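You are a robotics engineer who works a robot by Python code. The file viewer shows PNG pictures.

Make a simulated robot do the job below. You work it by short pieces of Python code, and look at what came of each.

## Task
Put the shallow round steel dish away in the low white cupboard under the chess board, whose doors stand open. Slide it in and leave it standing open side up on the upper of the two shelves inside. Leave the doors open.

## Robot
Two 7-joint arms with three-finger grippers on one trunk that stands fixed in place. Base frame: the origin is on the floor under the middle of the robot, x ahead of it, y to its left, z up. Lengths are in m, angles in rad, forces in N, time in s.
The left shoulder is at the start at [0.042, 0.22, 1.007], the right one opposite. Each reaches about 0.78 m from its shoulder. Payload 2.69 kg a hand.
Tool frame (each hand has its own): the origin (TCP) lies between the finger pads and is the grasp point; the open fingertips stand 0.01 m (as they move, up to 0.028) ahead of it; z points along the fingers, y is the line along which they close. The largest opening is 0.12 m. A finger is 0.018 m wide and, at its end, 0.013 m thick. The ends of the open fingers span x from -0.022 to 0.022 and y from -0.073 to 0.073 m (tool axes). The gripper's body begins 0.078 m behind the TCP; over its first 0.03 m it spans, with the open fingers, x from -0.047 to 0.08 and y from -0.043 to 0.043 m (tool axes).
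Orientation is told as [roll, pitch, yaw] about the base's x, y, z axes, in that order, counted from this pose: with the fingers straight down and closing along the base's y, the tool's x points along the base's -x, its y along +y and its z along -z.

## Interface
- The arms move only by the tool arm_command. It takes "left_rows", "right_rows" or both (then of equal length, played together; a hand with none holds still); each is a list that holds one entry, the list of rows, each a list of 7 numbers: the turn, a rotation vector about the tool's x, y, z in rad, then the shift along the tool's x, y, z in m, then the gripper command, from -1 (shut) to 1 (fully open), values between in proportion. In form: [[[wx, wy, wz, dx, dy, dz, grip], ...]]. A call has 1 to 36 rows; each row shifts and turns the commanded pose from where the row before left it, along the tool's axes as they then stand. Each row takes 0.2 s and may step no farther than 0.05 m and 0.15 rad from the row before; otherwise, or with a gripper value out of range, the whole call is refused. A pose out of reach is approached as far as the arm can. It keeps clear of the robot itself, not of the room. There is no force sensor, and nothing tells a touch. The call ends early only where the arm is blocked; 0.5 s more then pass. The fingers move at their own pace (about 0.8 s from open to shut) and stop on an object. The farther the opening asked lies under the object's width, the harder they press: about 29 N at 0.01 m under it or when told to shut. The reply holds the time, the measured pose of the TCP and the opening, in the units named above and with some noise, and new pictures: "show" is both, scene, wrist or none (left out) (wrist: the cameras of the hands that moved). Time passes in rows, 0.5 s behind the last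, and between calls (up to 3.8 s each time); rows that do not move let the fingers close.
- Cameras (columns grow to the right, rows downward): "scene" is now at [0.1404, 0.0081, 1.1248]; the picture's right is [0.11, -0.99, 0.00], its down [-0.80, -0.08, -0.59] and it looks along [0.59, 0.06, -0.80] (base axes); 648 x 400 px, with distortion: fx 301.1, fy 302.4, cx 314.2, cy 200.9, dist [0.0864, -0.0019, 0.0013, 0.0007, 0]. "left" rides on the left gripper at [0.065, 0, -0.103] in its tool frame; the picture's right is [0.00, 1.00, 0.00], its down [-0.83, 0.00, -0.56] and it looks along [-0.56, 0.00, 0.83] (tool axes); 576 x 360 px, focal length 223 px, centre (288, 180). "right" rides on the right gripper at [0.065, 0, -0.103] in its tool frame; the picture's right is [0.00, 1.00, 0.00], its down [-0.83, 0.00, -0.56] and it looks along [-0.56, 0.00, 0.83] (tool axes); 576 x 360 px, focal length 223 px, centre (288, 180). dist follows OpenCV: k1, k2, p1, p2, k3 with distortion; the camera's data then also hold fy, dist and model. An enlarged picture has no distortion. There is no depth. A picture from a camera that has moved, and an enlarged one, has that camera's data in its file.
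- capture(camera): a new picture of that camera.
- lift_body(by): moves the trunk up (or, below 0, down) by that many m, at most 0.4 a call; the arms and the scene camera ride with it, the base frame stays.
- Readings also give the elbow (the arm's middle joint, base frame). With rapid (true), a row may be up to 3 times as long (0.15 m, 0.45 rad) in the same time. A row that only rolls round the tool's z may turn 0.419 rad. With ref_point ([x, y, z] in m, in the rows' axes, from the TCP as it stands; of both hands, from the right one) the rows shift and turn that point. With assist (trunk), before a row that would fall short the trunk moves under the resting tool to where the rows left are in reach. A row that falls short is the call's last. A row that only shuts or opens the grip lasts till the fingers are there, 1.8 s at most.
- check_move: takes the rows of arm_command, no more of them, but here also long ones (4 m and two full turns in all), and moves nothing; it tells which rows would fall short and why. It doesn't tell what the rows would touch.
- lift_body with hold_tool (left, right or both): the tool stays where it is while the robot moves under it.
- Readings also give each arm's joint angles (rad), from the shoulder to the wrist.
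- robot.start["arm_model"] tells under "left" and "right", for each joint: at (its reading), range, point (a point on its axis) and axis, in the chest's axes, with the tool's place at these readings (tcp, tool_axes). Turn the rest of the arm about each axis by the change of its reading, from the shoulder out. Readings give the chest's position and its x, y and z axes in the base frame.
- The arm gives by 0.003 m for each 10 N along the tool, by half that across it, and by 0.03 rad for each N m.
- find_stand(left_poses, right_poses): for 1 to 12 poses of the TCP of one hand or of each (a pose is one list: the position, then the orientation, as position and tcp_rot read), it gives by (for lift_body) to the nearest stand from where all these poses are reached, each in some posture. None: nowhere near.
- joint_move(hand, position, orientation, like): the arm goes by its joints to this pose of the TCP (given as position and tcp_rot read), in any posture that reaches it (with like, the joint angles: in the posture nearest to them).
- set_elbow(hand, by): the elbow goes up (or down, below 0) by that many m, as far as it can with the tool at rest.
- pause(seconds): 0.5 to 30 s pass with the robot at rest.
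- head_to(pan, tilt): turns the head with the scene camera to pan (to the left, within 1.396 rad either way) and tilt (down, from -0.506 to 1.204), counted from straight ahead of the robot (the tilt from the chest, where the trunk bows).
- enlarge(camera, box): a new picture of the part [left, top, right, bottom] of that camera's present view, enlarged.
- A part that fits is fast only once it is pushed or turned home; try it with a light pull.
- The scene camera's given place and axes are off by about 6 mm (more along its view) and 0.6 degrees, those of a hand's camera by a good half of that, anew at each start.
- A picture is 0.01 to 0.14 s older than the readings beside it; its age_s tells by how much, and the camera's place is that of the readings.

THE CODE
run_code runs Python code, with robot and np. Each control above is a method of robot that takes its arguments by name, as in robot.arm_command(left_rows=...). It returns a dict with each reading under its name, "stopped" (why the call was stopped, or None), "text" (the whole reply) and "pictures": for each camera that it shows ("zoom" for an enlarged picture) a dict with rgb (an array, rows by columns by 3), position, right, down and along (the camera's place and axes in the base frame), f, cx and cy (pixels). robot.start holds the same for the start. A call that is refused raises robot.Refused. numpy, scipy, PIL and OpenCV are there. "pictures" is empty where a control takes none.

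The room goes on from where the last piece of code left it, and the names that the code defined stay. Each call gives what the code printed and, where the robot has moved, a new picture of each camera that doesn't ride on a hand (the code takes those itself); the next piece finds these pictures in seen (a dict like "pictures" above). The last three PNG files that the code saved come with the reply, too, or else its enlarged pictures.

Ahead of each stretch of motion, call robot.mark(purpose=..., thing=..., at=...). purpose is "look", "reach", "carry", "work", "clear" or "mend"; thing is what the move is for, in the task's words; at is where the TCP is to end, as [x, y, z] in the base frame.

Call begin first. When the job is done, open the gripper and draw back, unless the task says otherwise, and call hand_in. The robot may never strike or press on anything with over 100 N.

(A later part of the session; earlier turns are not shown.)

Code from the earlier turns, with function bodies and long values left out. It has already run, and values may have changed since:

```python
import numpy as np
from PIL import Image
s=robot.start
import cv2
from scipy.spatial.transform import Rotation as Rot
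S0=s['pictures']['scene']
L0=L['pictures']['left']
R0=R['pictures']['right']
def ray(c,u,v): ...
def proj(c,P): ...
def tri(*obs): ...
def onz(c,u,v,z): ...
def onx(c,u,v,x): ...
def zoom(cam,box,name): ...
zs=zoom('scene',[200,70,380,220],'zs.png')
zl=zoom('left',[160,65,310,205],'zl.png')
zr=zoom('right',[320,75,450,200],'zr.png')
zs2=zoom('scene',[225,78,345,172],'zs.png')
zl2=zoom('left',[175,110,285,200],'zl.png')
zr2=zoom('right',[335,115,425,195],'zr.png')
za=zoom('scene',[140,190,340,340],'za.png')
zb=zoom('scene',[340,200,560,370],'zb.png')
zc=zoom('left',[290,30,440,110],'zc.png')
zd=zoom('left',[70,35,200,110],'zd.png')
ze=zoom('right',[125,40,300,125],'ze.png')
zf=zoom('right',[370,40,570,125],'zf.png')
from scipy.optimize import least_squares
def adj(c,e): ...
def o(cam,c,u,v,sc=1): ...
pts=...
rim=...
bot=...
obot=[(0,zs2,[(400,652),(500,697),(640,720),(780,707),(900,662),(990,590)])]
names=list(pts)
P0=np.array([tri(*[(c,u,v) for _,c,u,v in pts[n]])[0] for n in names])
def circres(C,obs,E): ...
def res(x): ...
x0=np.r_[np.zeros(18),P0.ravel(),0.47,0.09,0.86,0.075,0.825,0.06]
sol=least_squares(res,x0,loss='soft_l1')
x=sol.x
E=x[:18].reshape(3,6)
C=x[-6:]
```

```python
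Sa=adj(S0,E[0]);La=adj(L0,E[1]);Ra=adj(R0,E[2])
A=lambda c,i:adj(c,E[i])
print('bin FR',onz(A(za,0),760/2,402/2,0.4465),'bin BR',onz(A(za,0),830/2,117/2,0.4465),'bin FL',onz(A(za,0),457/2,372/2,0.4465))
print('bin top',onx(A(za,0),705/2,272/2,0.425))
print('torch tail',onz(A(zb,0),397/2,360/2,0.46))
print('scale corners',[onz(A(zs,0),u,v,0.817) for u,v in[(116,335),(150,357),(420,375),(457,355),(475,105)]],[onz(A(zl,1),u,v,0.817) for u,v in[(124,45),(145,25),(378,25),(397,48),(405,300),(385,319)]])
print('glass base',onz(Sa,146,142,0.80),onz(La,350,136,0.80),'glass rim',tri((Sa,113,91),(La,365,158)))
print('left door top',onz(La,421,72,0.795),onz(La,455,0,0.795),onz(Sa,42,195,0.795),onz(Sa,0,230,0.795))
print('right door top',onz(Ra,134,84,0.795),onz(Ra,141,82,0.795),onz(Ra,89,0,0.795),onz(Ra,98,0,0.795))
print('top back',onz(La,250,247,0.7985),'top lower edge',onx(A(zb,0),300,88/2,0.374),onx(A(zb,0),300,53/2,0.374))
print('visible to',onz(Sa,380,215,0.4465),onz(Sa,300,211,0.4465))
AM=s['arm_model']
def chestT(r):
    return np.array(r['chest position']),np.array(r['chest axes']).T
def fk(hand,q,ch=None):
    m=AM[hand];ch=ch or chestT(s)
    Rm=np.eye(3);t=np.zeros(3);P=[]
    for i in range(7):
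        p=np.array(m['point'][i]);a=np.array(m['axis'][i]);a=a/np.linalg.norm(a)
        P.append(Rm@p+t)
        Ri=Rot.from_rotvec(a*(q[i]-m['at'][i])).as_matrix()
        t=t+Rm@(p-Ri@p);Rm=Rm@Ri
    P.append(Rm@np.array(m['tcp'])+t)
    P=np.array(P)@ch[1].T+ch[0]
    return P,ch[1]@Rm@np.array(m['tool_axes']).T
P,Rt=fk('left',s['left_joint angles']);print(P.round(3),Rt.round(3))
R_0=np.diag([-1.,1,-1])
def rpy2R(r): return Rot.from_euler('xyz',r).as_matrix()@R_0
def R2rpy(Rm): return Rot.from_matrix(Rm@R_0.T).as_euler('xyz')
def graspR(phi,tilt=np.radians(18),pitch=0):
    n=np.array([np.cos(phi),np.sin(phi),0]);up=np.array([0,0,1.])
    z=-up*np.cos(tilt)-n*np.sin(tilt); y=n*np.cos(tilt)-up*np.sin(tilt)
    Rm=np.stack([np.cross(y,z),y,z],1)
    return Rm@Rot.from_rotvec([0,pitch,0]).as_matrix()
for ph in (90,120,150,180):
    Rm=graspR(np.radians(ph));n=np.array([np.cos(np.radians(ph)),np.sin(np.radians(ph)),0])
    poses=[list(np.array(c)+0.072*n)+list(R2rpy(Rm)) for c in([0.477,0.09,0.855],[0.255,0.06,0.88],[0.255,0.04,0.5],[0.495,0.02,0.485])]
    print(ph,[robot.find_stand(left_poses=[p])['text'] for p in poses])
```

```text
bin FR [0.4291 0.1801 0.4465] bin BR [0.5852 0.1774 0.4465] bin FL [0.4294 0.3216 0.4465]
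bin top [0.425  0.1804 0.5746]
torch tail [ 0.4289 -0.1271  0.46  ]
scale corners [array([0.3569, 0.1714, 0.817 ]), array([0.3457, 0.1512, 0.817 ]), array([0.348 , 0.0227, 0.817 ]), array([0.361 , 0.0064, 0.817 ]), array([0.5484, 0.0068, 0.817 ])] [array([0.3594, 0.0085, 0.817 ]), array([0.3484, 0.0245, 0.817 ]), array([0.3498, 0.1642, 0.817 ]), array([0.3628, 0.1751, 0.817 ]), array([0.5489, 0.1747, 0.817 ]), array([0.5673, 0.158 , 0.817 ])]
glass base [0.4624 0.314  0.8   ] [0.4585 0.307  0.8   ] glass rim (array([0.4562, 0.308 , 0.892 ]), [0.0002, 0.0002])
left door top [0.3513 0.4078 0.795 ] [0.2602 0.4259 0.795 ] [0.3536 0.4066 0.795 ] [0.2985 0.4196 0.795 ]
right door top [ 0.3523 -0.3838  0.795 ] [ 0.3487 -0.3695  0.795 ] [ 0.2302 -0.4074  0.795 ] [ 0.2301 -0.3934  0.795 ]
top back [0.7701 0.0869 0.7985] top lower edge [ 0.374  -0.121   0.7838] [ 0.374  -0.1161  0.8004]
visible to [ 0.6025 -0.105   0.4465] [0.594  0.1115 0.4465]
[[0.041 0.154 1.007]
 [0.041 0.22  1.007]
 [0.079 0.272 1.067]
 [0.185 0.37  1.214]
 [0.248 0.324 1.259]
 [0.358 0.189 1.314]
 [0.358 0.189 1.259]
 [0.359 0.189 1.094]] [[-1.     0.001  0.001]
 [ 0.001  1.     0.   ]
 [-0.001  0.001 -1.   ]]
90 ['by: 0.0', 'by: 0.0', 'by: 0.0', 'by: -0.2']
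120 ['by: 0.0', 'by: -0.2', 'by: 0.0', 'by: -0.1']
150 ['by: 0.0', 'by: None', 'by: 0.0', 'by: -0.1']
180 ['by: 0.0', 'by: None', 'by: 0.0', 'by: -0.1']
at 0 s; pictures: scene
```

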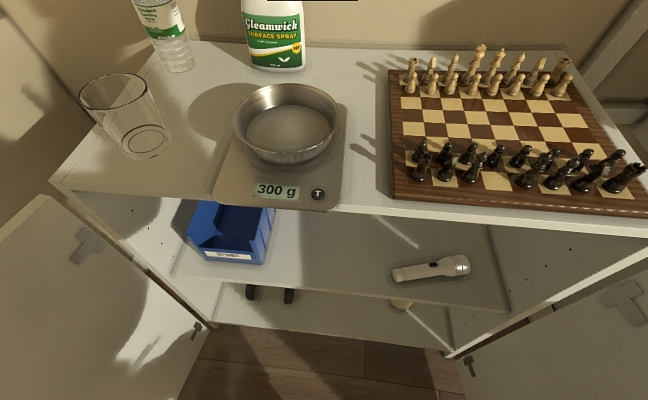

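```python
def fkq(hand,q,dz=0):
    ch=chestT(s);return fk(hand,q,(ch[0]+[0,0,dz],ch[1]))
def ik(hand,p,Rm,q0,dz=0,w=0.003,ez=None):
    rg=np.array(AM[hand]['range']);q0=np.clip(q0,rg[:,0]+1e-3,rg[:,1]-1e-3)
    def f(q):
        P,Rt=fkq(hand,q,dz)
        r=np.r_[P[-1]-p,0.3*Rot.from_matrix(Rt@Rm.T).as_rotvec(),w*(q-q0)]
        if ez is not None: r=np.r_[r,0.03*(P[3][2]-ez)]
        return r
    so=least_squares(f,q0,bounds=(rg[:,0],rg[:,1]),xtol=1e-5,ftol=1e-6)
    return so.x,np.linalg.norm(so.fun[:6])
def pose(c,ph,tilt=18,pitch=0,r=0.072):
    ph=np.radians(ph);return np.array(c)+r*np.array([np.cos(ph),np.sin(ph),0]),graspR(ph,np.radians(tilt),np.radians(pitch))
np.set_printoptions(precision=3,suppress=True,linewidth=170)
import time;t0=time.time()
for c,ph in(([0.495,0.02,0.485],180),([0.495,0.02,0.485],140),([0.255,0.04,0.5],120)):
  p,Rm=pose(c,ph);print('pose',c,ph)
  for ez in (0.7,0.78,0.86,0.94):
    q,e=ik('left',p,Rm,np.array([0.5,0.5,-0.8,1.2,0.5,-1,0.]),ez=ez,w=0.0005)
    P,_=fkq('left',q);print(ez,q,round(e,4),'el',P[3],'wr',P[5])
print(time.time()-t0)
def rows_to(p0,R0_,p1,R1,g):
    return list(Rot.from_matrix(R0_.T@R1).as_rotvec())+list(R0_.T@(p1-p0))+[g]
pc=np.array(s['left_position']);Rc=rpy2R(s['left_tcp_rot'])
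seq=[pose([0.477,0.09,0.92],100),pose([0.477,0.09,0.855],100),pose([0.477,0.09,0.88],100),pose([0.255,0.08,0.88],90),pose([0.255,0.04,0.51],110),pose([0.495,0.02,0.5],170)]
rows=[]
for p,Rm in seq: rows.append(rows_to(pc,Rc,p,Rm,0));pc,Rc=p,Rm
r=robot.check_move(left_rows=[rows]);print(r)
```

```text
pose [0.495, 0.02, 0.485] 180
0.7 [ 0.699 -0.033  2.395  1.26  -0.026  1.281 -0.816] 0.0 el [0.15  0.191 0.737] wr [0.355 0.02  0.695]
0.78 [ 1.095  0.174  1.695  1.26   0.45   1.178 -0.316] 0.0 el [0.234 0.243 0.788] wr [0.355 0.02  0.695]
0.86 [1.496 0.09  1.035 1.26  0.827 0.913 0.089] 0.0 el [0.297 0.222 0.864] wr [0.355 0.02  0.695]
0.94 [ 1.819 -0.345  0.253  1.26   1.216  0.403  0.584] 0.0 el [0.307 0.115 0.943] wr [0.355 0.02  0.695]
pose [0.495, 0.02, 0.485] 140
0.7 [ 0.694  0.107  2.566  1.305  0.313  1.206 -1.763] 0.0 el [0.152 0.236 0.737] wr [0.388 0.11  0.695]
0.78 [ 1.052  0.37   1.857  1.306  0.692  0.975 -1.3  ] 0.0 el [0.221 0.3   0.791] wr [0.388 0.11  0.695]
0.86 [ 1.48   0.339  1.133  1.306  0.959  0.651 -0.896] 0.0 el [0.287 0.293 0.867] wr [0.388 0.11  0.695]
0.94 [ 1.836 -0.08   0.286  1.306  0.721  0.145  0.153] 0.0 el [0.326 0.189 0.945] wr [0.388 0.11  0.695]
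pose [0.255, 0.04, 0.5] 120
0.7 [ 0.053  0.433  2.565  2.067  0.269  1.255 -1.949] 0.0 el [-0.025  0.328  0.744] wr [0.185 0.161 0.71 ]
0.78 [ 0.697  0.792  1.735  2.067  0.334  1.044 -1.24 ] 0.0 el [0.115 0.408 0.795] wr [0.185 0.161 0.71 ]
0.86 [ 1.426  0.626  0.848  2.067  0.231  0.864 -0.515] 0.0 el [0.246 0.374 0.865] wr [0.185 0.161 0.71 ]
0.94 [ 1.798  0.013  0.222  2.067 -0.088  0.803  0.525] 0.0 el [0.325 0.218 0.934] wr [0.185 0.161 0.71 ]
5.644105911254883
{'stopped': None, 'text': 'left hand would fall short: row 5, 6 (row 5: joint 4 at its end (1 is at the shoulder); short by 0.371 m and 0.332 rad; another posture of the arm reaches the last pose; with assist the robot looks for a place from which the rows are in reach)', 'left hand would fall short': 'row 5, 6 (row 5: joint 4 at its end (1 is at the shoulder); short by 0.371 m and 0.332 rad; another posture of the arm reaches the last pose; with assist the robot looks for a place from which the rows are in reach)', 'pictures': {}}
at 0 s; pictures: scene
```

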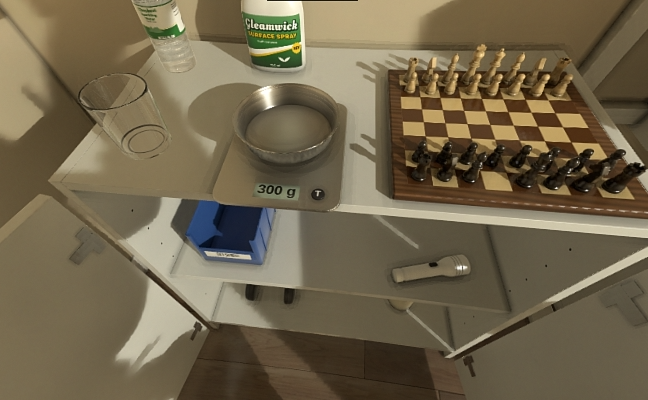

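```python
def model0(hand):
    m=AM[hand];Rm=np.eye(3);t=np.zeros(3);P=[];Ax=[]
    for i in range(7):
        p=np.array(m['point'][i]);a=np.array(m['axis'][i]);a=a/np.linalg.norm(a)
        P.append(Rm@p+t);Ax.append(Rm@a)
        Ri=Rot.from_rotvec(a*(-m['at'][i])).as_matrix();t=t+Rm@(p-Ri@p);Rm=Rm@Ri
    return np.array(P),np.array(Ax),Rm@np.array(m['tcp'])+t,Rm@np.array(m['tool_axes']).T
for h in('left','right'):
    for a in model0(h):print(a)
```

```text
[[ 0.02   0.154  0.   ]
 [ 0.02   0.22   0.   ]
 [ 0.02   0.22  -0.087]
 [-0.008  0.22  -0.291]
 [ 0.02   0.22  -0.377]
 [ 0.02   0.22  -0.56 ]
 [ 0.02   0.22  -0.615]]
[[ 0. -1.  0.]
 [ 1.  0. -0.]
 [ 0. -0.  1.]
 [ 0.  1.  0.]
 [ 0.  0.  1.]
 [-0. -1. -0.]
 [ 0. -0.  1.]]
[ 0.02  0.22 -0.78]
[[-1.  0. -0.]
 [ 0.  1.  0.]
 [ 0.  0. -1.]]
[[ 0.02  -0.154  0.   ]
 [ 0.02  -0.22   0.   ]
 [ 0.02  -0.22  -0.087]
 [-0.008 -0.22  -0.291]
 [ 0.02  -0.22  -0.377]
 [ 0.02  -0.22  -0.56 ]
 [ 0.02  -0.22  -0.615]]
[[ 0. -1.  0.]
 [-1.  0.  0.]
 [-0.  0. -1.]
 [ 0.  1.  0.]
 [-0.  0. -1.]
 [ 0. -1. -0.]
 [ 0.  0. -1.]]
[ 0.02 -0.22 -0.78]
[[-1. -0.  0.]
 [ 0.  1.  0.]
 [-0.  0. -1.]]
at 0 s; pictures: none, as the robot has not moved
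```

```python
ch0=chestT(s)
My=np.diag([1.,-1,1])
rg=np.array(AM['left']['range'])
uE=np.array([-0.028,0,-0.291]);fE=np.array([0.028,0,-0.269])
q4s=np.linspace(0.2,2.8,500)
def Ry(a):c,s_=np.cos(a),np.sin(a);return np.array([[c,0,s_],[0,1,0],[-s_,0,c]])
ds=np.array([np.linalg.norm(uE+Ry(a)@fE) for a in q4s])
print('dist range',np.interp(2.513,q4s,ds),ds.max())
def iks(hand,p,Rm,dz=0,psis=np.radians(np.arange(-180,180,5)),branch=-1):
    if hand=='right': p=My@p;Rm=My@Rm@My
    Cp=ch0[0]+[0,0,dz];Cr=ch0[1];Sh=Cp+Cr@[0.02,0.22,0]
    W=p-0.22*Rm[:,2];v=W-Sh;d=np.linalg.norm(v)
    q4=np.interp(-d,-ds,q4s);w=uE+Ry(q4)@fE;wn=w/np.linalg.norm(w);vn=v/d
    e=uE-wn*(uE@wn);e/=np.linalg.norm(e);B=np.stack([wn,e,np.cross(wn,e)],1)
    out=np.array([0,1.,0])-vn*vn[1];out/=np.linalg.norm(out);up=np.cross(vn,out)
    ee=np.cos(psis)[:,None]*out+np.sin(psis)[:,None]*up
    Rs=np.stack([np.tile(vn,(len(psis),1)),ee,np.cross(vn,ee)],2)@B.T
    El=Sh+Rs@uE
    Rc_=Cr.T@Rs
    a=Rot.from_matrix(Rc_).as_euler('YXZ');q1=-a[:,0];q2=a[:,1];q3=a[:,2]
    q1=(q1+2.2)%(2*np.pi)-2.2
    Rw=np.transpose(Rs@Ry(q4),(0,2,1))@Rm@R_0.T
    b=Rot.from_matrix(Rw).as_euler('ZYZ')
    q5,q6,q7=b[:,0],-b[:,1],b[:,2]
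    wrap=lambda x:(x+np.pi)%(2*np.pi)-np.pi
    if branch>0:q5,q6,q7=wrap(q5+np.pi),-q6,wrap(q7+np.pi)
    Q=np.stack([q1,q2,q3,np.full_like(q1,q4),q5,q6,q7],1)
    mg=np.minimum(Q-rg[:,0],rg[:,1]-Q)
    if hand=='right':El=El@My;W=My@W
    return Q,El,W,mg
Q,El,W,mg=iks('left',np.array(s['left_position']),rpy2R(s['left_tcp_rot']));i=np.argmin(np.linalg.norm(El-s['left_elbow'],axis=1));print(Q[i],El[i],i*5-180)
psd=np.arange(-180,180,5)
def scan(hand,p,Rm,dz,branch=-1):
    Q,El,W,mg=iks(hand,p,Rm,dz,branch=branch)
    st=''.join(('.' if m.min()>0.1 else str(m.argmin()+1)) for m in mg[12:61])
    return st,W,Q[0,3]
print('psi -120..120')
for dz in(0,-0.1):
 for br in (-1,1):
  print('dz',dz,'branch',br)
  for c,ph in(([0.477,0.09,0.855],90),([0.477,0.09,0.855],130),([0.26,-0.05,0.88],90),([0.26,-0.05,0.75],90),([0.26,-0.05,0.62],90),([0.26,-0.05,0.62],120),([0.26,-0.05,0.51],90),([0.26,-0.05,0.51],130),([0.38,0,0.5],130),([0.38,0,0.5],160),([0.495,0.02,0.485],150),([0.495,0.02,0.485],180)):
    print(*scan('left',*pose(c,ph),dz,br),c,ph)
```

```text
dist range 0.22734403042216722 0.5627972895398016
[ 2.939  0.63   1.245  1.528 -0.804 -1.892  0.893] [0.188 0.37  1.211] 15
psi -120..120
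dz 0 branch -1
66666333333333666...............................2 [0.477 0.23  1.064] 1.5504537141690296 [0.477, 0.09, 0.855] 90
66666336666666666.................111111111111112 [0.387 0.197 1.064] 1.9960501698951048 [0.477, 0.09, 0.855] 130
6666666666666666...............111111111111111111 [0.26  0.09  1.089] 2.354460394239579 [0.26, -0.05, 0.88] 90
66666666666666666.......................511111222 [0.26  0.09  0.959] 2.3882724185293887 [0.26, -0.05, 0.75] 90
3333355533333...........................755522222 [0.26  0.09  0.829] 2.174776363472306 [0.26, -0.05, 0.62] 90
22333335555555555555..............77777...5555552 [0.19  0.071 0.829] 2.320694687804096 [0.26, -0.05, 0.62] 120
33333333333335.........................5555522222 [0.26  0.09  0.719] 1.8396853995830116 [0.26, -0.05, 0.51] 90
3333333335555555555555555555555557777755555552222 [0.17  0.057 0.719] 1.9780915180570506 [0.26, -0.05, 0.51] 130
33333333333555555..................77775555555222 [0.29  0.107 0.709] 1.7403362625464867 [0.38, 0, 0.5] 130
33333333335555555555555555.7777777.........222222 [0.248 0.048 0.709] 1.7531888513885039 [0.38, 0, 0.5] 160
33333333555555555..................77777...552222 [0.374 0.09  0.694] 1.3344883906884153 [0.495, 0.02, 0.485] 150
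3333333333555555555555..77777777777.......2222222 [0.355 0.02  0.694] 1.256379104073128 [0.495, 0.02, 0.485] 180
dz 0 branch 1
66666333333333666..................5555555......2 [0.477 0.23  1.064] 1.5504537141690296 [0.477, 0.09, 0.855] 90
66666336666666666.................111115511117712 [0.387 0.197 1.064] 1.9960501698951048 [0.477, 0.09, 0.855] 130
6666666666666666...............111111111111111111 [0.26  0.09  1.089] 2.354460394239579 [0.26, -0.05, 0.88] 90
66666666666666666........................11111222 [0.26  0.09  0.959] 2.3882724185293887 [0.26, -0.05, 0.75] 90
3333333333333...............................22222 [0.26  0.09  0.829] 2.174776363472306 [0.26, -0.05, 0.62] 90
22333333333................................222222 [0.19  0.071 0.829] 2.320694687804096 [0.26, -0.05, 0.62] 120
33333333333333..............................22222 [0.26  0.09  0.719] 1.8396853995830116 [0.26, -0.05, 0.51] 90
333333333333...............................222222 [0.17  0.057 0.719] 1.9780915180570506 [0.26, -0.05, 0.51] 130
33333333333333..............................22222 [0.29  0.107 0.709] 1.7403362625464867 [0.38, 0, 0.5] 130
3333333333333..............................222222 [0.248 0.048 0.709] 1.7531888513885039 [0.38, 0, 0.5] 160
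33333333333333..............................22222 [0.374 0.09  0.694] 1.3344883906884153 [0.495, 0.02, 0.485] 150
3333333333333.............................2222222 [0.355 0.02  0.694] 1.256379104073128 [0.495, 0.02, 0.485] 180
dz -0.1 branch -1
6666666666666666666................11111111111111 [0.477 0.23  1.064] 1.4091338486637692 [0.477, 0.09, 0.855] 90
666666666666666666............1111111111111111111 [0.387 0.197 1.064] 1.8589753153298345 [0.477, 0.09, 0.855] 130
666666666666666............1111111111111111111111 [0.26  0.09  1.089] 2.165086610073847 [0.26, -0.05, 0.88] 90
6666666666666666.................1111111111111111 [0.26  0.09  0.959] 2.385233100697325 [0.26, -0.05, 0.75] 90
66666666666666666.......................75..22222 [0.26  0.09  0.829] 2.359223370995879 [0.26, -0.05, 0.62] 90
2226666666666666664444444444444444777444444555222 [0.19  0.071 0.829] 2.5248320790843874 [0.26, -0.05, 0.62] 120
3333335533333...........................755522222 [0.26  0.09  0.719] 2.149726359767678 [0.26, -0.05, 0.51] 90
222333335555555555555555.......7777777.....222222 [0.17  0.057 0.719] 2.3024072265664888 [0.26, -0.05, 0.51] 130
33333335333335.....................7777.555552222 [0.29  0.107 0.709] 2.0580026897348196 [0.38, 0, 0.5] 130
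333333333555555555555....77777777..........222222 [0.248 0.048 0.709] 2.071428271899904 [0.38, 0, 0.5] 160
333333335555555....................77777...552222 [0.374 0.09  0.694] 1.6807330628444856 [0.495, 0.02, 0.485] 150
3333333335555555555....7777777777.........2222222 [0.355 0.02  0.694] 1.610730717875356 [0.495, 0.02, 0.485] 180
dz -0.1 branch 1
6666666666666666666...............555555571111111 [0.477 0.23  1.064] 1.4091338486637692 [0.477, 0.09, 0.855] 90
666666666666666666............1111111111111111111 [0.387 0.197 1.064] 1.8589753153298345 [0.477, 0.09, 0.855] 130
666666666666666............1111111111111111111111 [0.26  0.09  1.089] 2.165086610073847 [0.26, -0.05, 0.88] 90
6666666666666666.................1111111111111111 [0.26  0.09  0.959] 2.385233100697325 [0.26, -0.05, 0.75] 90
66666666666666666...........................22222 [0.26  0.09  0.829] 2.359223370995879 [0.26, -0.05, 0.62] 90
2226666666666666664444444444444444444444444442222 [0.19  0.071 0.829] 2.5248320790843874 [0.26, -0.05, 0.62] 120
3333333333333...............................22222 [0.26  0.09  0.719] 2.149726359767678 [0.26, -0.05, 0.51] 90
2223333333.................................222222 [0.17  0.057 0.719] 2.3024072265664888 [0.26, -0.05, 0.51] 130
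33333333333333..............................22222 [0.29  0.107 0.709] 2.0580026897348196 [0.38, 0, 0.5] 130
33333333333................................222222 [0.248 0.048 0.709] 2.071428271899904 [0.38, 0, 0.5] 160
33333333333333..............................22222 [0.374 0.09  0.694] 1.6807330628444856 [0.495, 0.02, 0.485] 150
333333333333..............................2222222 [0.355 0.02  0.694] 1.610730717875356 [0.495, 0.02, 0.485] 180
at 0 s; pictures: none, as the robot has not moved
```

```python
from scipy.interpolate import PchipInterpolator
from scipy.spatial.transform import Slerp
TILT=20;RG=0.0735
def dpose(c,ph): return pose(c,ph,TILT,0,RG)
def mkrows(p0,R0_,poses,gs):
    rows=[]
    for (p,Rm),g in zip(poses,gs):
        rows.append([float(v) for v in rows_to(p0,R0_,p,Rm,g)]);p0,R0_=p,Rm
    return rows
def ease(n): 
    t=np.arange(1,n+1)/n;return 0.5*(1-np.cos(np.pi*t))*0.7+0.3*t
def dishpath(W,n):
    W=np.array(W,float);d=np.r_[0,np.cumsum(np.linalg.norm(np.diff(W*[1,1,1,0.003],axis=0),axis=1))]
    f=PchipInterpolator(d/d[-1],W);return [f(t) for t in ease(n)]
pc=np.array(s['left_position']);Rc=rpy2R(s['left_tcp_rot'])
pg,Rg=dpose([0.477,0.09,0.860],90)
pre=pg-0.07*Rg[:,2]
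W1=[[0.477,0.09,0.860,90],[0.472,0.09,0.892,90],[0.36,0.04,0.90,90],[0.27,-0.04,0.885,90],[0.26,-0.05,0.82,90],[0.26,-0.05,0.60,90],[0.275,-0.04,0.515,100]]
W2=[W1[-1],[0.38,0,0.505,128],[0.495,0.02,0.50,150],[0.495,0.02,0.489,150]]
poses=[(pre,Rg),(pg,Rg)]+[dpose(w[:3],w[3]) for w in dishpath(W1,20)+dishpath(W2,10)]
print(robot.check_move(left_rows=[mkrows(pc,Rc,poses,[-0.4]*len(poses))])['text'])
for w in W1+W2[1:]:
    p,Rm=dpose(w[:3],w[3]);Q,El,W,mg=iks('left',p,Rm,0,np.radians([-30,0,30]))
    print(scan('left',p,Rm,0)[0],W,El.round(2).tolist())
```

```text
every row is in reach
66666333333333366...............................2 [0.477 0.239 1.067] [[0.28, 0.38, 0.95], [0.27, 0.41, 1.04], [0.25, 0.38, 1.12]]
66666633333366666.....................11111111..2 [0.472 0.239 1.099] [[0.28, 0.38, 0.97], [0.26, 0.4, 1.05], [0.25, 0.38, 1.14]]
66666666666666666..............111111111111111111 [0.36  0.189 1.107] [[0.27, 0.4, 0.96], [0.24, 0.43, 1.07], [0.2, 0.4, 1.18]]
6666666666666666...............111111111111111111 [0.27  0.109 1.092] [[0.3, 0.35, 0.97], [0.27, 0.38, 1.09], [0.22, 0.35, 1.2]]
6666666666666666444444444444444444411111111111111 [0.26  0.099 1.027] [[0.29, 0.34, 0.9], [0.29, 0.37, 1.03], [0.27, 0.34, 1.15]]
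33333333333333.........................5555522222 [0.26  0.099 0.807] [[0.14, 0.34, 0.76], [0.23, 0.37, 0.84], [0.3, 0.34, 0.93]]
33333333333333......................5555555552222 [0.249 0.106 0.722] [[0.1, 0.33, 0.74], [0.19, 0.36, 0.8], [0.27, 0.33, 0.87]]
3333333333333555..................777755555552222 [0.288 0.117 0.712] [[0.13, 0.33, 0.75], [0.21, 0.36, 0.81], [0.28, 0.33, 0.88]]
33333333355555555.................77777...5555222 [0.366 0.094 0.707] [[0.19, 0.29, 0.76], [0.25, 0.31, 0.82], [0.3, 0.29, 0.88]]
33333333355555555.................77777...5555222 [0.366 0.094 0.696] [[0.19, 0.28, 0.76], [0.24, 0.3, 0.81], [0.29, 0.28, 0.87]]
at 0 s; pictures: scene
```

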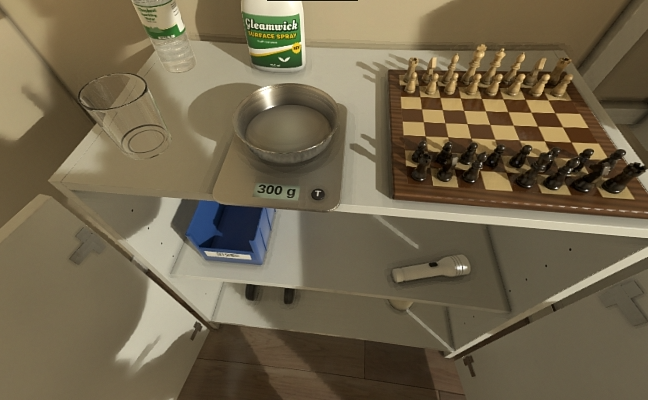

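```python
cmd={'p':np.array(s['left_position']),'R':rpy2R(s['left_tcp_rot'])}
def go(poses,gs,show='wrist'):
    rows=mkrows(cmd['p'],cmd['R'],poses,gs)
    print('max step',max(np.linalg.norm(r[3:6]) for r in rows),max(np.linalg.norm(r[:3]) for r in rows))
    r=robot.arm_command(left_rows=[rows],show=show)
    cmd['p'],cmd['R']=poses[-1]
    print(r['text']);print('stopped',r['stopped'])
    print('err',np.array(r['left_position'])-cmd['p'],Rot.from_matrix(rpy2R(r['left_tcp_rot'])@cmd['R'].T).as_rotvec())
    if 'left' in r['pictures']: Image.fromarray(r['pictures']['left']['rgb']).resize((1152,720),Image.LANCZOS).save('l.png')
    return r
pre=pg-0.06*Rg[:,2]
p0=cmd['p'];sl=Slerp([0,1],Rot.from_matrix([cmd['R'],Rg]))
ctrl=pg-0.13*Rg[:,2]
ts=ease(9)
poses=[((1-t)**2*p0+2*t*(1-t)*ctrl+t*t*pre,sl(min(1,t*1.1)).as_matrix()) for t in ts]
gs=list(np.maximum(-0.43,np.linspace(0.75,-1.0,9)))
robot.mark(purpose='reach',thing='shallow round steel dish',at=[float(v) for v in pg])
r1=go(poses,[float(g) for g in gs])
```

```text
max step 0.03617763813020127 0.059642977384024985
time_s: 2.4
left_position: [0.477, 0.1859, 0.9155]
left_tcp_rot: [-0.352, 0.004, 0.003]
left_opening: 0.0339
left_joint angles: [2.492, 0.75, 1.131, 1.478, -0.897, -1.349, 0.609]
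left_elbow: [0.2458, 0.4011, 1.1165]
right_position: [0.3309, -0.0961, 1.1348]
right_tcp_rot: [0.0, -0.002, 0.0]
right_opening: 0.12
right_joint angles: [2.955, 0.382, 1.377, 1.382, -0.681, -1.923, 1.075]
right_elbow: [0.1975, -0.3045, 1.2416]
left joints allow a turn about the tool's z of: [3.665, -3.665]
trunk travel left (down, up): [-0.375, 0.063]
chest position: [0.0232, -0.0011, 1.0166]
chest axes: [[0.9277, 0.0, -0.3732], [0.0, 1.0, 0.0], [0.3732, 0.0, 0.9277]]
head pan, tilt: [0.106, 0.935]
stopped None
err [ 0.     0.002 -0.001] [-0.003  0.004  0.003]
at 2 s; pictures: scene, l.png
```

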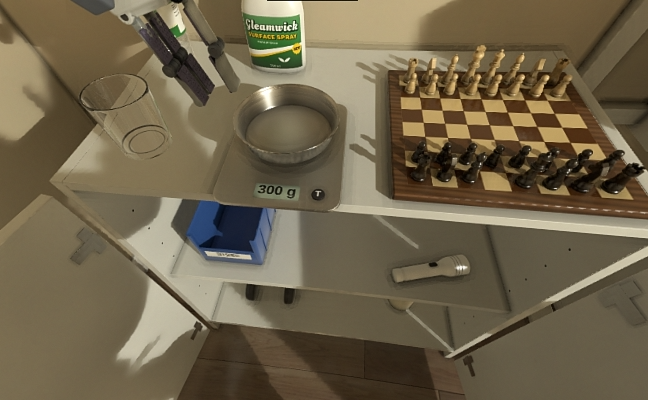

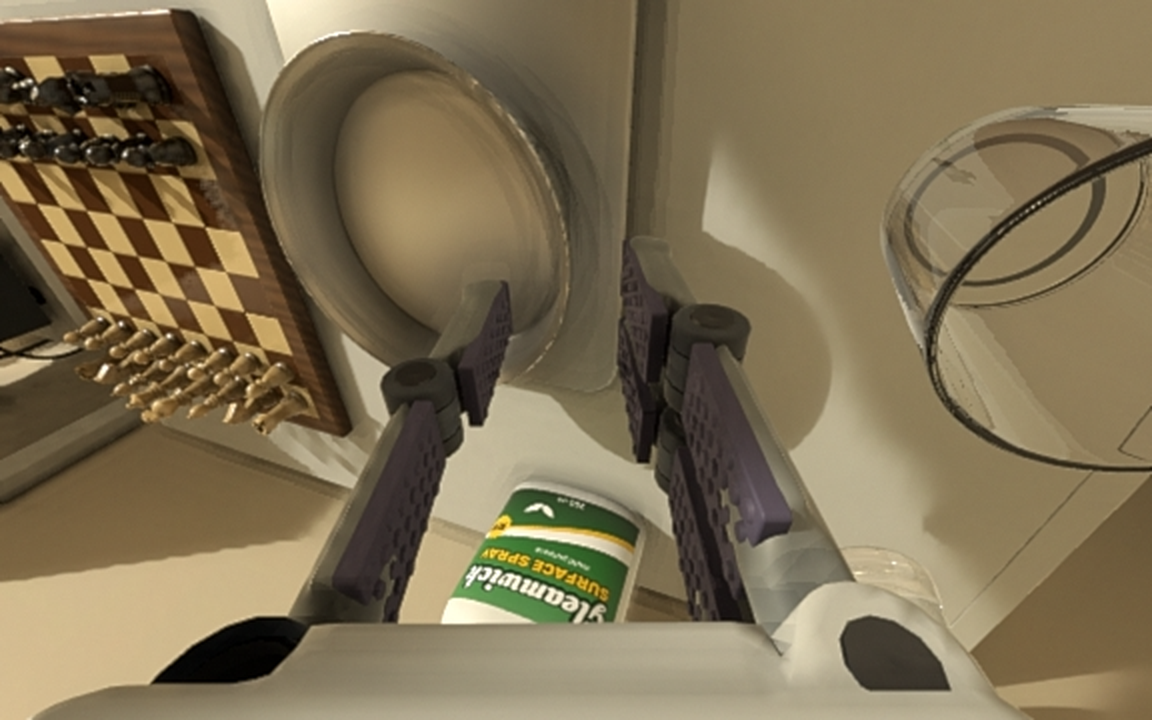

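```python
z1=zoom('left',[115,5,345,235],'z1.png')
c1=r1['pictures']['left']
def circ(c3,r,n=80):
    a=np.linspace(0,2*np.pi,n);return np.array(c3)+r*np.stack([np.cos(a),np.sin(a),0*a],1)
def overlay(c,curves,name,sc=2):
    im=np.array(Image.fromarray(c['rgb']).resize((c['rgb'].shape[1]*sc,c['rgb'].shape[0]*sc),Image.LANCZOS))
    for P,col in curves:
        for u,v in proj(c,P)*sc:
            if abs(u)<5000 and abs(v)<5000: cv2.circle(im,(int(round(u)),int(round(v))),1,col,-1)
    Image.fromarray(im).save(name)
pt=np.array(r1['left_position']);Rt=rpy2R(r1['left_tcp_rot'])
tips=[pt+Rt@[xx,yy,zz] for xx,yy in((0.009,-0.017),(0.022,0.017)) for zz in(0,0.01,0.02,0.028)]
overlay(z1,[(circ([C[0],C[1],C[2]],C[3]),(255,0,0)),(circ([C[0],C[1],C[4]],C[5]),(0,255,0)),(np.array(tips),(0,255,255))],'z1.png',3)
z2=zoom('scene',[140,20,300,130],'z2.png')
overlay(A(z2,0),[(circ([C[0],C[1],C[2]],C[3]),(255,0,0)),(np.array(tips),(0,255,255))],'z2.png')
```

```text
z1.png (360, 576, 3) {'position': array([0.414, 0.222, 1.014]), 'right': array([-0.   ,  0.939, -0.344]), 'down': array([0.831, 0.192, 0.523]), 'along': array([ 0.557, -0.285, -0.78 ]), 'f': 348.8, 'cx': 378.8, 'cy': 273.9, 'age_s': 0.047}
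z2.png (398, 648, 3) {'position': array([0.14 , 0.008, 1.126]), 'right': array([ 0.106, -0.994,  0.   ]), 'down': array([-0.8  , -0.085, -0.594]), 'along': array([ 0.591,  0.063, -0.805]), 'f': 1122.1, 'cx': 665.0, 'cy': 653.7, 'age_s': 0.049}
at 2 s; pictures: z1.png, z2.png
```

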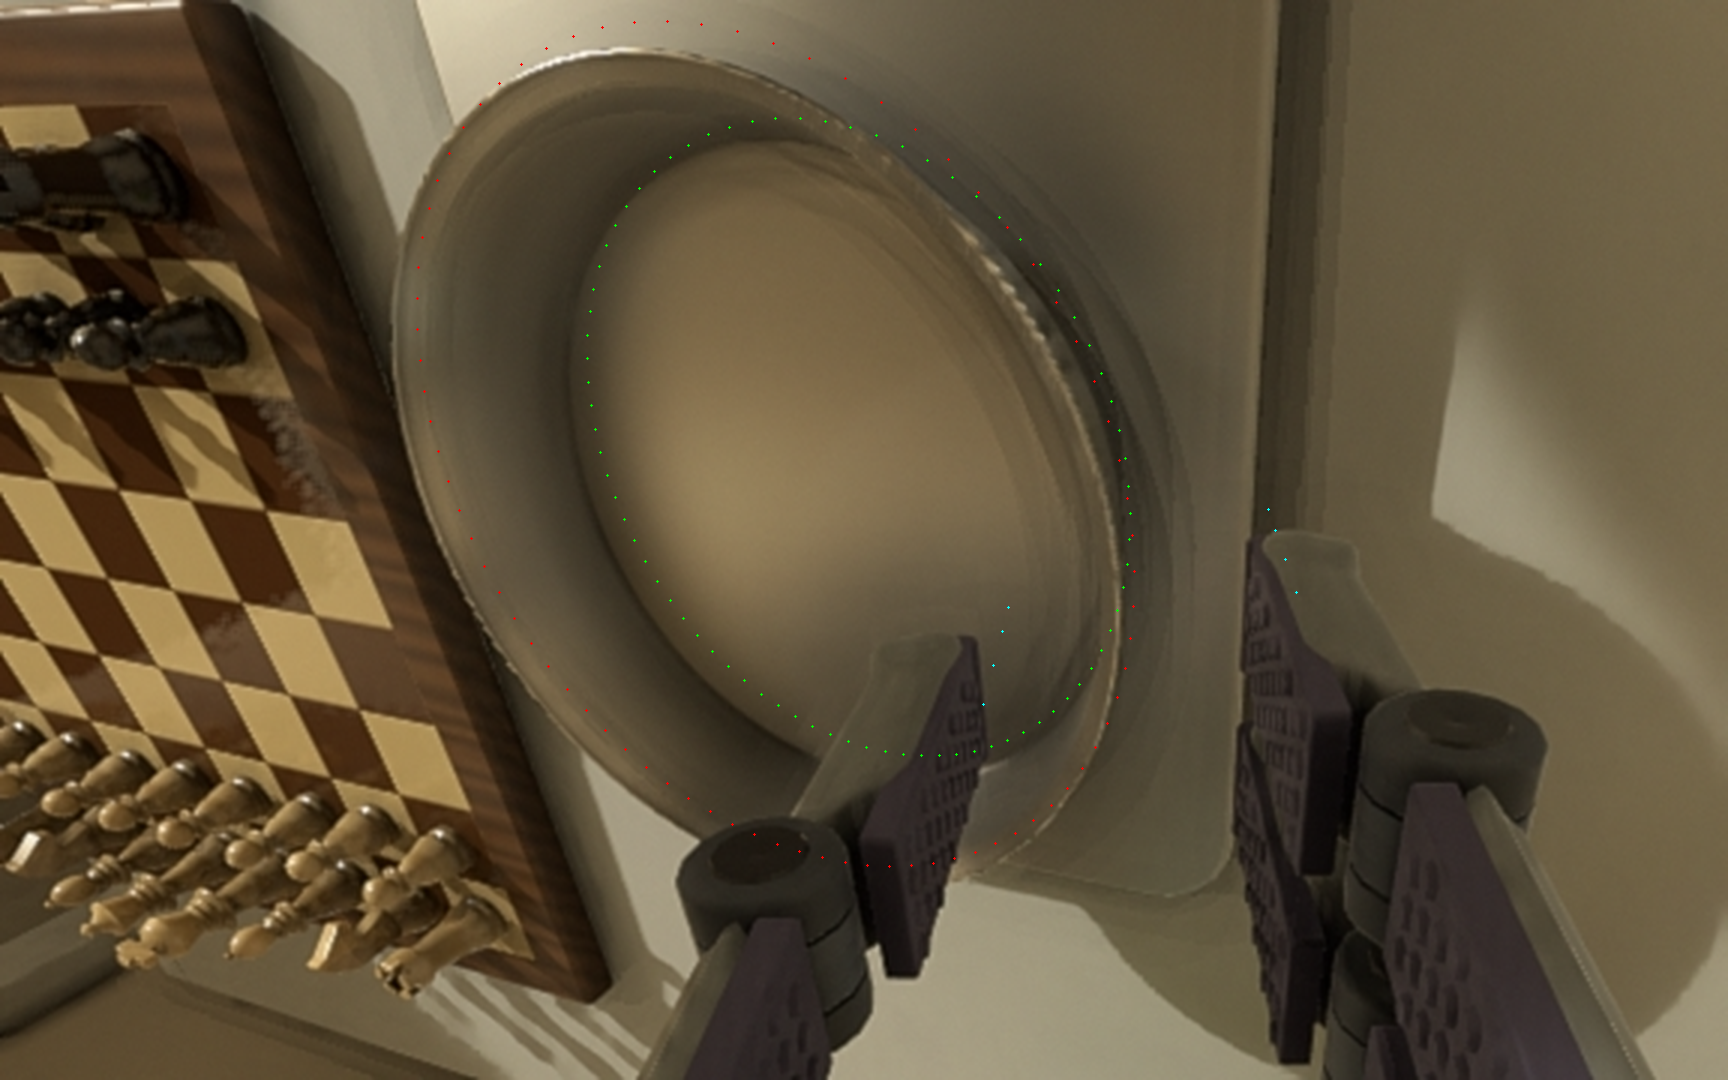

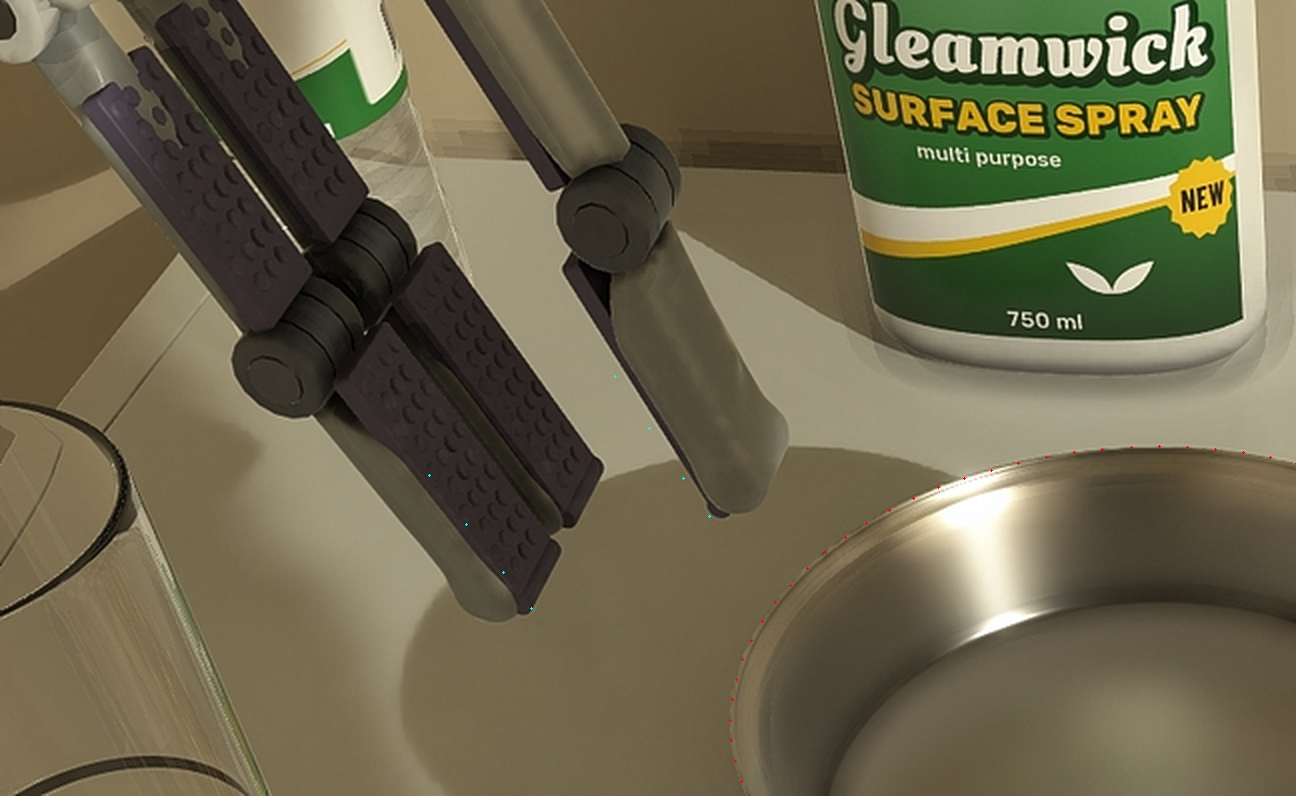

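```python
def adjc(c,e):  # error given in the camera's own axes
    B=np.stack([c['right'],c['down'],c['along']],1)
    return adj(c,np.r_[B@e[:3],B@e[3:]])
k=2/3
rim2=rim+[(1,z1,[(u*k,v*k) for u,v in[(392,330),(405,230),(450,135),(530,72),(630,48),(730,66),(830,115),(930,200),(1020,300),(1085,430),(1118,570),(1112,700),(1065,805),(1000,865),(690,830),(580,750),(490,635),(420,480)]])]
bot2=bot+[(1,z1,[(u*k,v*k) for u,v in[(572,380),(590,270),(640,185),(710,147),(770,141),(590,510),(640,620),(720,710),(790,755),(1020,758),(1075,700)]])]
pts2=dict(pts)
pT0=np.array(s['left_position']);RT0=rpy2R(s['left_tcp_rot'])
def circres2(Cc,obs,E):
    r=[]
    for cam,c,uv in obs:
        ca=adjc(c,E[cam])
        for u,v in uv:
            oo,d=ray(ca,u/2,v/2);P=oo+d*(Cc[2]-oo[2])/d[2]
            r.append((np.hypot(P[0]-Cc[0],P[1]-Cc[1])-Cc[3])/0.0008)
    return r
def res2(x):
    E=x[:18].reshape(3,6);P=x[18:18+3*len(names)].reshape(-1,3);Cc=x[18+3*len(names):]
    r=[]
    sig=[(0.005,0.008),(0.003,0.005),(0.003,0.005)]
    for i in range(3): r+=list(E[i,:3]/sig[i][0])+list(E[i,3:]/sig[i][1])
    for n,p in zip(names,P):
        for cam,c,u,v in pts2[n]:
            r+=list((proj(adjc(c,E[cam]),p)[0]-[u,v])/c['f']/0.0012)
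    I={n:p for n,p in zip(names,P)}
    r+=[(I['shL'][2]-I['shR'][2])/0.001,(I['flL'][2]-I['flR'][2])/0.001,I['footR'][2]/0.01,I['footL'][2]/0.01]
    r+=[(I['holeR1'][2]-I['holeL1'][2])/0.001]+list((I['holeR1']-I['holeR2'])[:2]/0.001)+list((I['holeL1']-I['holeL2'])[:2]/0.001)
    r+=[(I['shL'][1]-I['flL'][1])/0.002,(I['shR'][1]-I['flR'][1])/0.002]
    for cam,c,tp,uv,sg in[(1,z1,[0.009,-0.017,0.0275],(977/3,637/3),0.005),(1,z1,[0.022,0.017,0.0275],(1247/3,540/3),0.005),(0,z2,[0.009,-0.017,0.0275],(715/2,516/2),0.004),(0,z2,[0.022,0.017,0.0275],(527/2,613/2),0.004)]:
        r+=list((proj(adjc(c,E[cam]),pt+Rt@tp)[0]-uv)/c['f']/sg)
    r+=circres2(Cc[:4],rim2,E)+circres2([Cc[0],Cc[1],Cc[4],Cc[5]],bot2,E)
    return np.array(r)
x1=x.copy();x1[:18]=0
sol2=least_squares(res2,x1,loss='soft_l1');x2=sol2.x;E2=x2[:18].reshape(3,6)
np.set_printoptions(precision=4)
print(E2)
for n,p in zip(names,x2[18:18+3*len(names)].reshape(-1,3)):print(n,p)
C2=x2[-6:];print('dish',C2,np.abs(res2(x2)).max(),np.sqrt((res2(x2)**2).mean()))
overlay(adjc(z1,E2[1]),[(circ(C2[:3],C2[3]),(255,0,0)),(circ([C2[0],C2[1],C2[4]],C2[5]),(0,255,0)),(np.array(tips),(0,255,255))],'z1.png',2)
```

```text
[[-0.0029  0.0036 -0.0068  0.0084 -0.0156  0.0028]
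 [ 0.004  -0.0053  0.0002 -0.0115 -0.0031 -0.0002]
 [ 0.0012 -0.001  -0.004  -0.0132 -0.0035 -0.0064]]
T [0.3748 0.0366 0.8199]
d1 [0.3862 0.1219 0.8186]
d2 [0.3867 0.0626 0.8175]
d3 [0.3623 0.062  0.8186]
d4 [0.363  0.1223 0.8171]
topL [0.3757 0.4116 0.7987]
shL [0.3922 0.3925 0.4462]
shR [ 0.3931 -0.3715  0.4463]
flL [0.3844 0.3927 0.0937]
flR [ 0.3847 -0.372   0.0937]
holeR1 [ 0.4299 -0.3715  0.4658]
holeR2 [ 0.4296 -0.3717  0.5293]
holeL1 [0.4292 0.393  0.4657]
holeL2 [0.4286 0.3934 0.5292]
labL [0.4281 0.3054 0.4842]
footR [ 0.3847 -0.3728  0.0011]
footL [0.3834 0.3925 0.0003]
dish [0.4782 0.0917 0.8608 0.0755 0.8325 0.0634] 5.03733081823594 0.9274770467109504
at 2 s; pictures: z1.png
```

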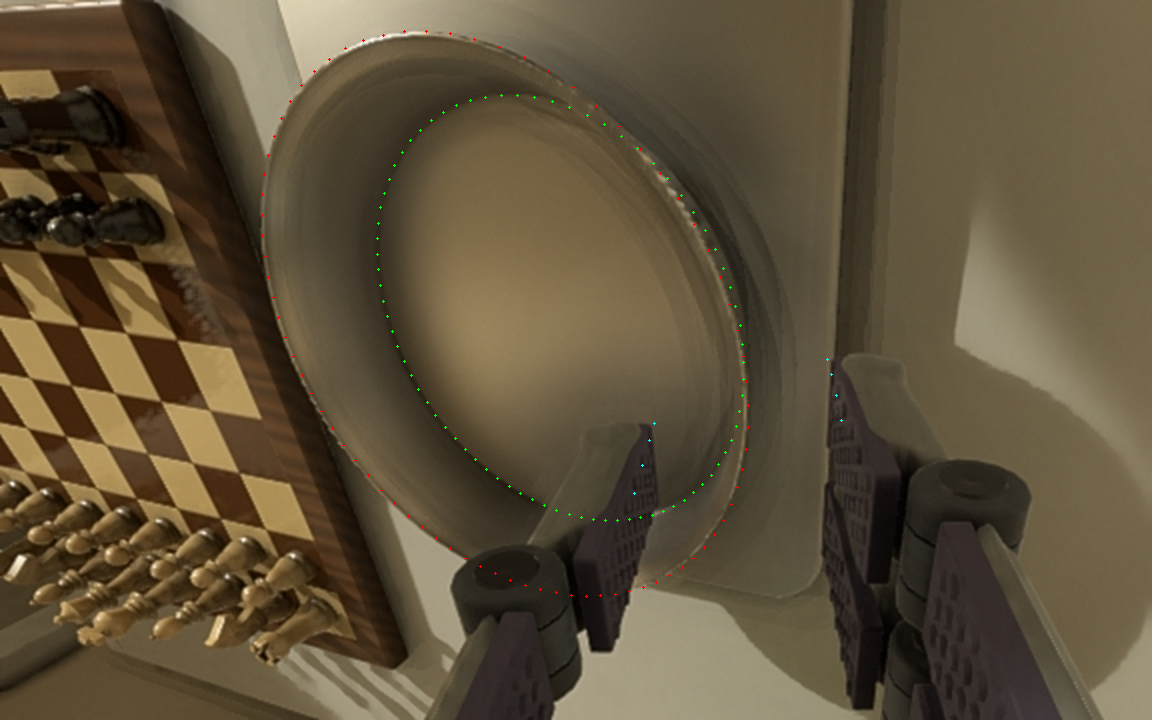

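```python
pg=np.array([0.478,0.1648,0.8625])
p0=cmd['p']
poses=[(p0+(pg-p0)*t,Rg) for t in ease(5)]+[(pg,Rg)]*2
robot.mark(purpose='reach',thing='shallow round steel dish',at=[float(v) for v in pg])
r2=go(poses,[-0.43]*6+[-1.0])
z3=zoom('scene',[190,50,370,215],'z3.png')
im=Image.open('z3.png');im.resize((im.width*2,im.height*2),Image.LANCZOS).save('z3.png')
```

```text
max step 0.01580947693598626 6.093353057380622e-17
time_s: 4.7
left_position: [0.4785, 0.1664, 0.8636]
left_tcp_rot: [-0.353, 0.0, 0.006]
left_opening: 0.0041
left_joint angles: [2.419, 0.733, 1.096, 1.545, -0.944, -1.21, 0.641]
left_elbow: [0.257, 0.3961, 1.0962]
right_position: [0.3309, -0.0962, 1.1347]
right_tcp_rot: [0.0, -0.002, 0.0]
right_opening: 0.12
right_joint angles: [2.967, 0.379, 1.381, 1.37, -0.679, -1.936, 1.075]
right_elbow: [0.1961, -0.3012, 1.24]
left joints allow a turn about the tool's z of: [3.665, -3.665]
trunk travel left (down, up): [-0.375, 0.063]
chest position: [0.0237, -0.0002, 1.0122]
chest axes: [[0.9245, 0.0, -0.3812], [0.0, 1.0, 0.0001], [0.3812, -0.0001, 0.9245]]
head pan, tilt: [0.106, 0.935]
stopped None
err [0.0005 0.0016 0.0011] [-0.0039 -0.      0.006 ]
z3.png (398, 648, 3) {'position': array([0.1415, 0.008 , 1.1226]), 'right': array([ 0.1056, -0.9944, -0.0001]), 'down': array([-0.8001, -0.0849, -0.5939]), 'along': array([ 0.5905,  0.0628, -0.8046]), 'f': 742.1, 'cx': 406.4, 'cy': 363.1, 'age_s': 0.038}
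at 5 s; pictures: scene, l.png, z3.png
```

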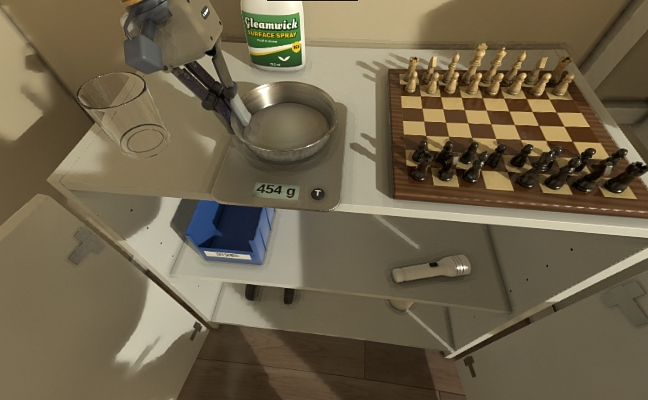

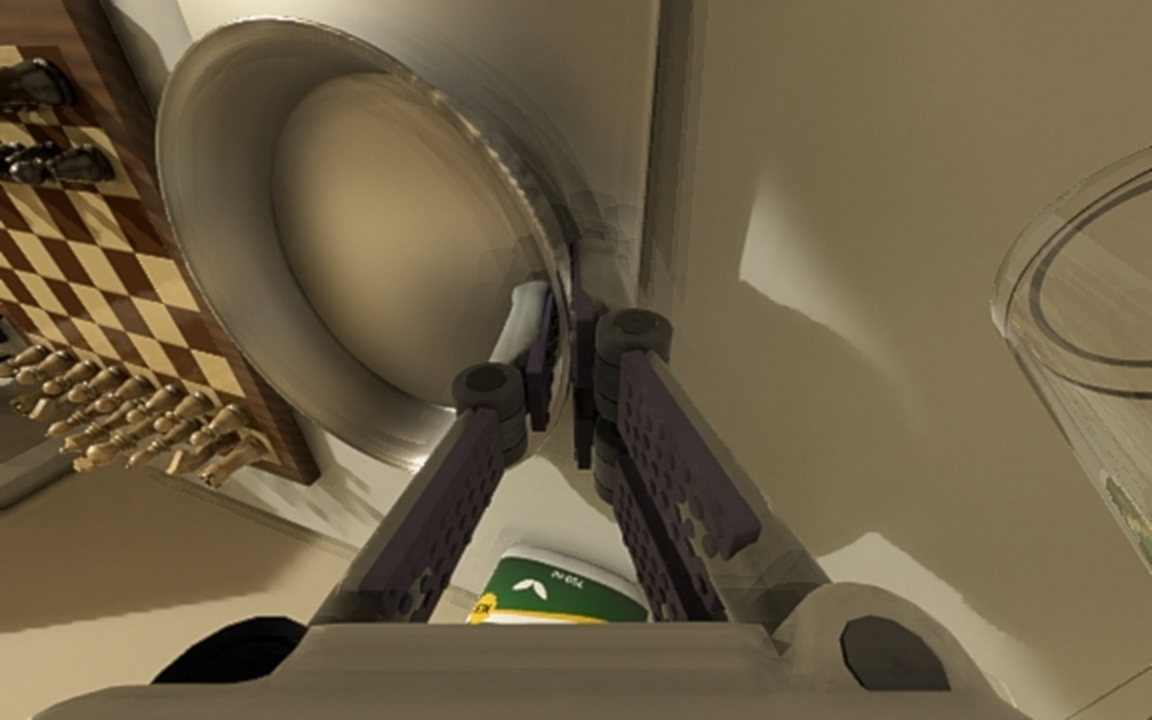

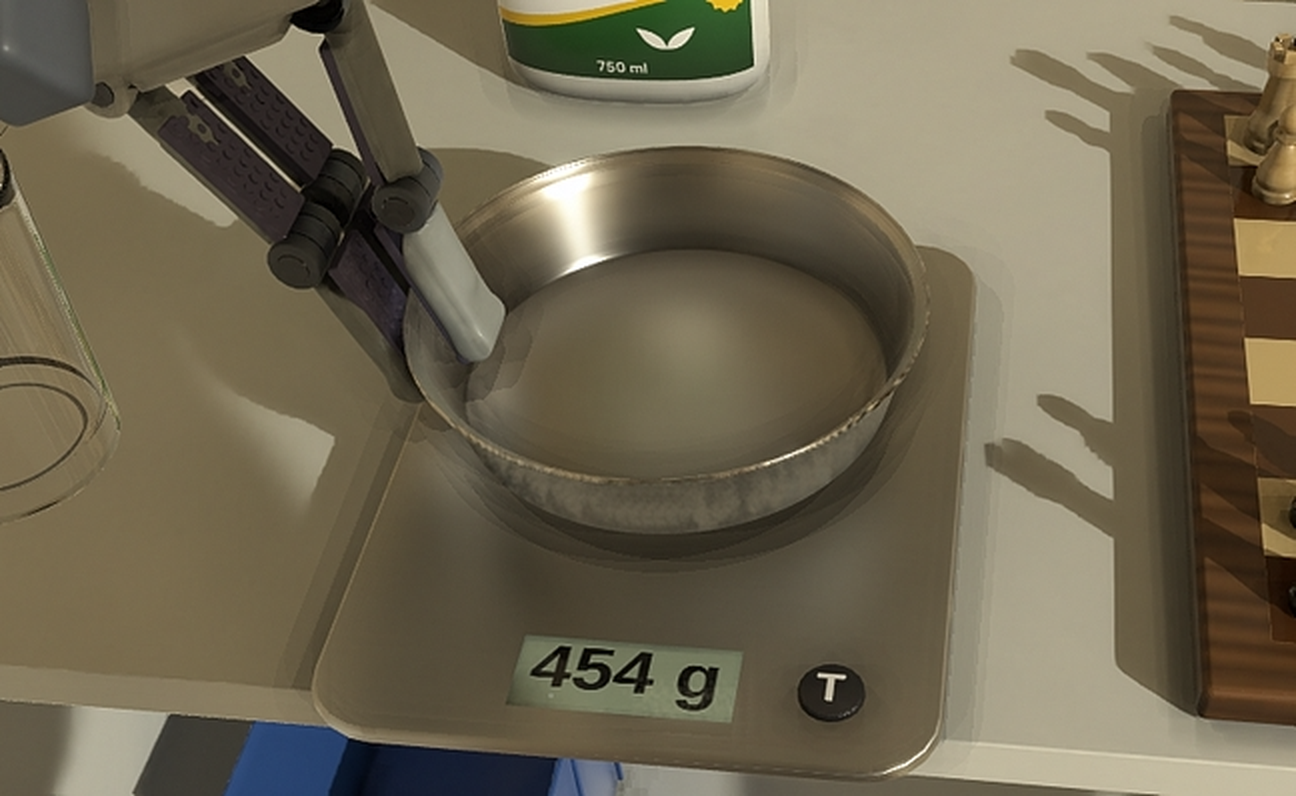

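```python
zg=zoom('left',[60,0,340,245],'zg.png')
cG=pg-RG*np.array([0,1,0])
W=[[*cG,90],[cG[0]-0.002,cG[1],0.885,90],[cG[0]-0.02,cG[1]-0.003,0.903,90]]
poses=[dpose(w[:3],w[3]) for w in dishpath(W,4)]
robot.mark(purpose='carry',thing='shallow round steel dish',at=[0.436,0.057,0.49])
r3=go(poses,[-1.0]*len(poses))
z4=zoom('left',[60,0,340,245],'z4.png')
z3=zoom('scene',[170,40,370,215],'z3.png')
im=Image.open('z3.png');im.resize((im.width*2,im.height*2),Image.LANCZOS).save('z3.png')
Image.fromarray(np.vstack([zg['rgb'],z4['rgb']])).resize((864,1080)).save('z4.png')
```

```text
zg.png (360, 576, 3) {'position': array([0.4139, 0.2036, 0.9582]), 'right': array([ 0.0005,  0.9379, -0.3469]), 'down': array([0.8309, 0.1926, 0.522 ]), 'along': array([ 0.5564, -0.2885, -0.7792]), 'f': 327.4, 'cx': 417.3, 'cy': 264.5, 'age_s': 0.036}
max step 0.014987082797081457 0.0
time_s: 6.0
left_position: [0.4565, 0.1642, 0.9035]
left_tcp_rot: [-0.346, 0.002, 0.005]
left_opening: 0.0041
left_joint angles: [2.475, 0.771, 1.15, 1.62, -0.946, -1.286, 0.721]
left_elbow: [0.2446, 0.407, 1.1127]
right_position: [0.331, -0.0961, 1.1347]
right_tcp_rot: [0.0, -0.002, 0.0]
right_opening: 0.12
right_joint angles: [2.95, 0.384, 1.374, 1.388, -0.681, -1.92, 1.075]
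right_elbow: [0.1981, -0.3021, 1.2437]
left joints allow a turn about the tool's z of: [3.84, -2.967]
trunk travel left (down, up): [-0.375, 0.063]
chest position: [0.0223, 0.0003, 1.0177]
chest axes: [[0.9293, 0.0, -0.3692], [0.0, 1.0, 0.0], [0.3692, 0.0, 0.9293]]
head pan, tilt: [0.106, 0.935]
stopped None
err [-0.0015  0.0024  0.0005] [0.0031 0.002  0.005 ]
z4.png (360, 576, 3) {'position': array([0.3915, 0.1998, 0.9998]), 'right': array([ 0.001 ,  0.9406, -0.3396]), 'down': array([0.8319, 0.1875, 0.5222]), 'along': array([ 0.5549, -0.2829, -0.7823]), 'f': 327.4, 'cx': 417.3, 'cy': 264.5, 'age_s': 0.033}
z3.png (398, 648, 3) {'position': array([0.1388, 0.0082, 1.128 ]), 'right': array([ 0.1056, -0.9944,  0.    ]), 'down': array([-0.8002, -0.085 , -0.5937]), 'along': array([ 0.5904,  0.0627, -0.8047]), 'f': 701.7, 'cx': 424.1, 'cy': 365.0, 'age_s': 0.036}
at 6 s; pictures: scene, l.png, z3.png, z4.png
```

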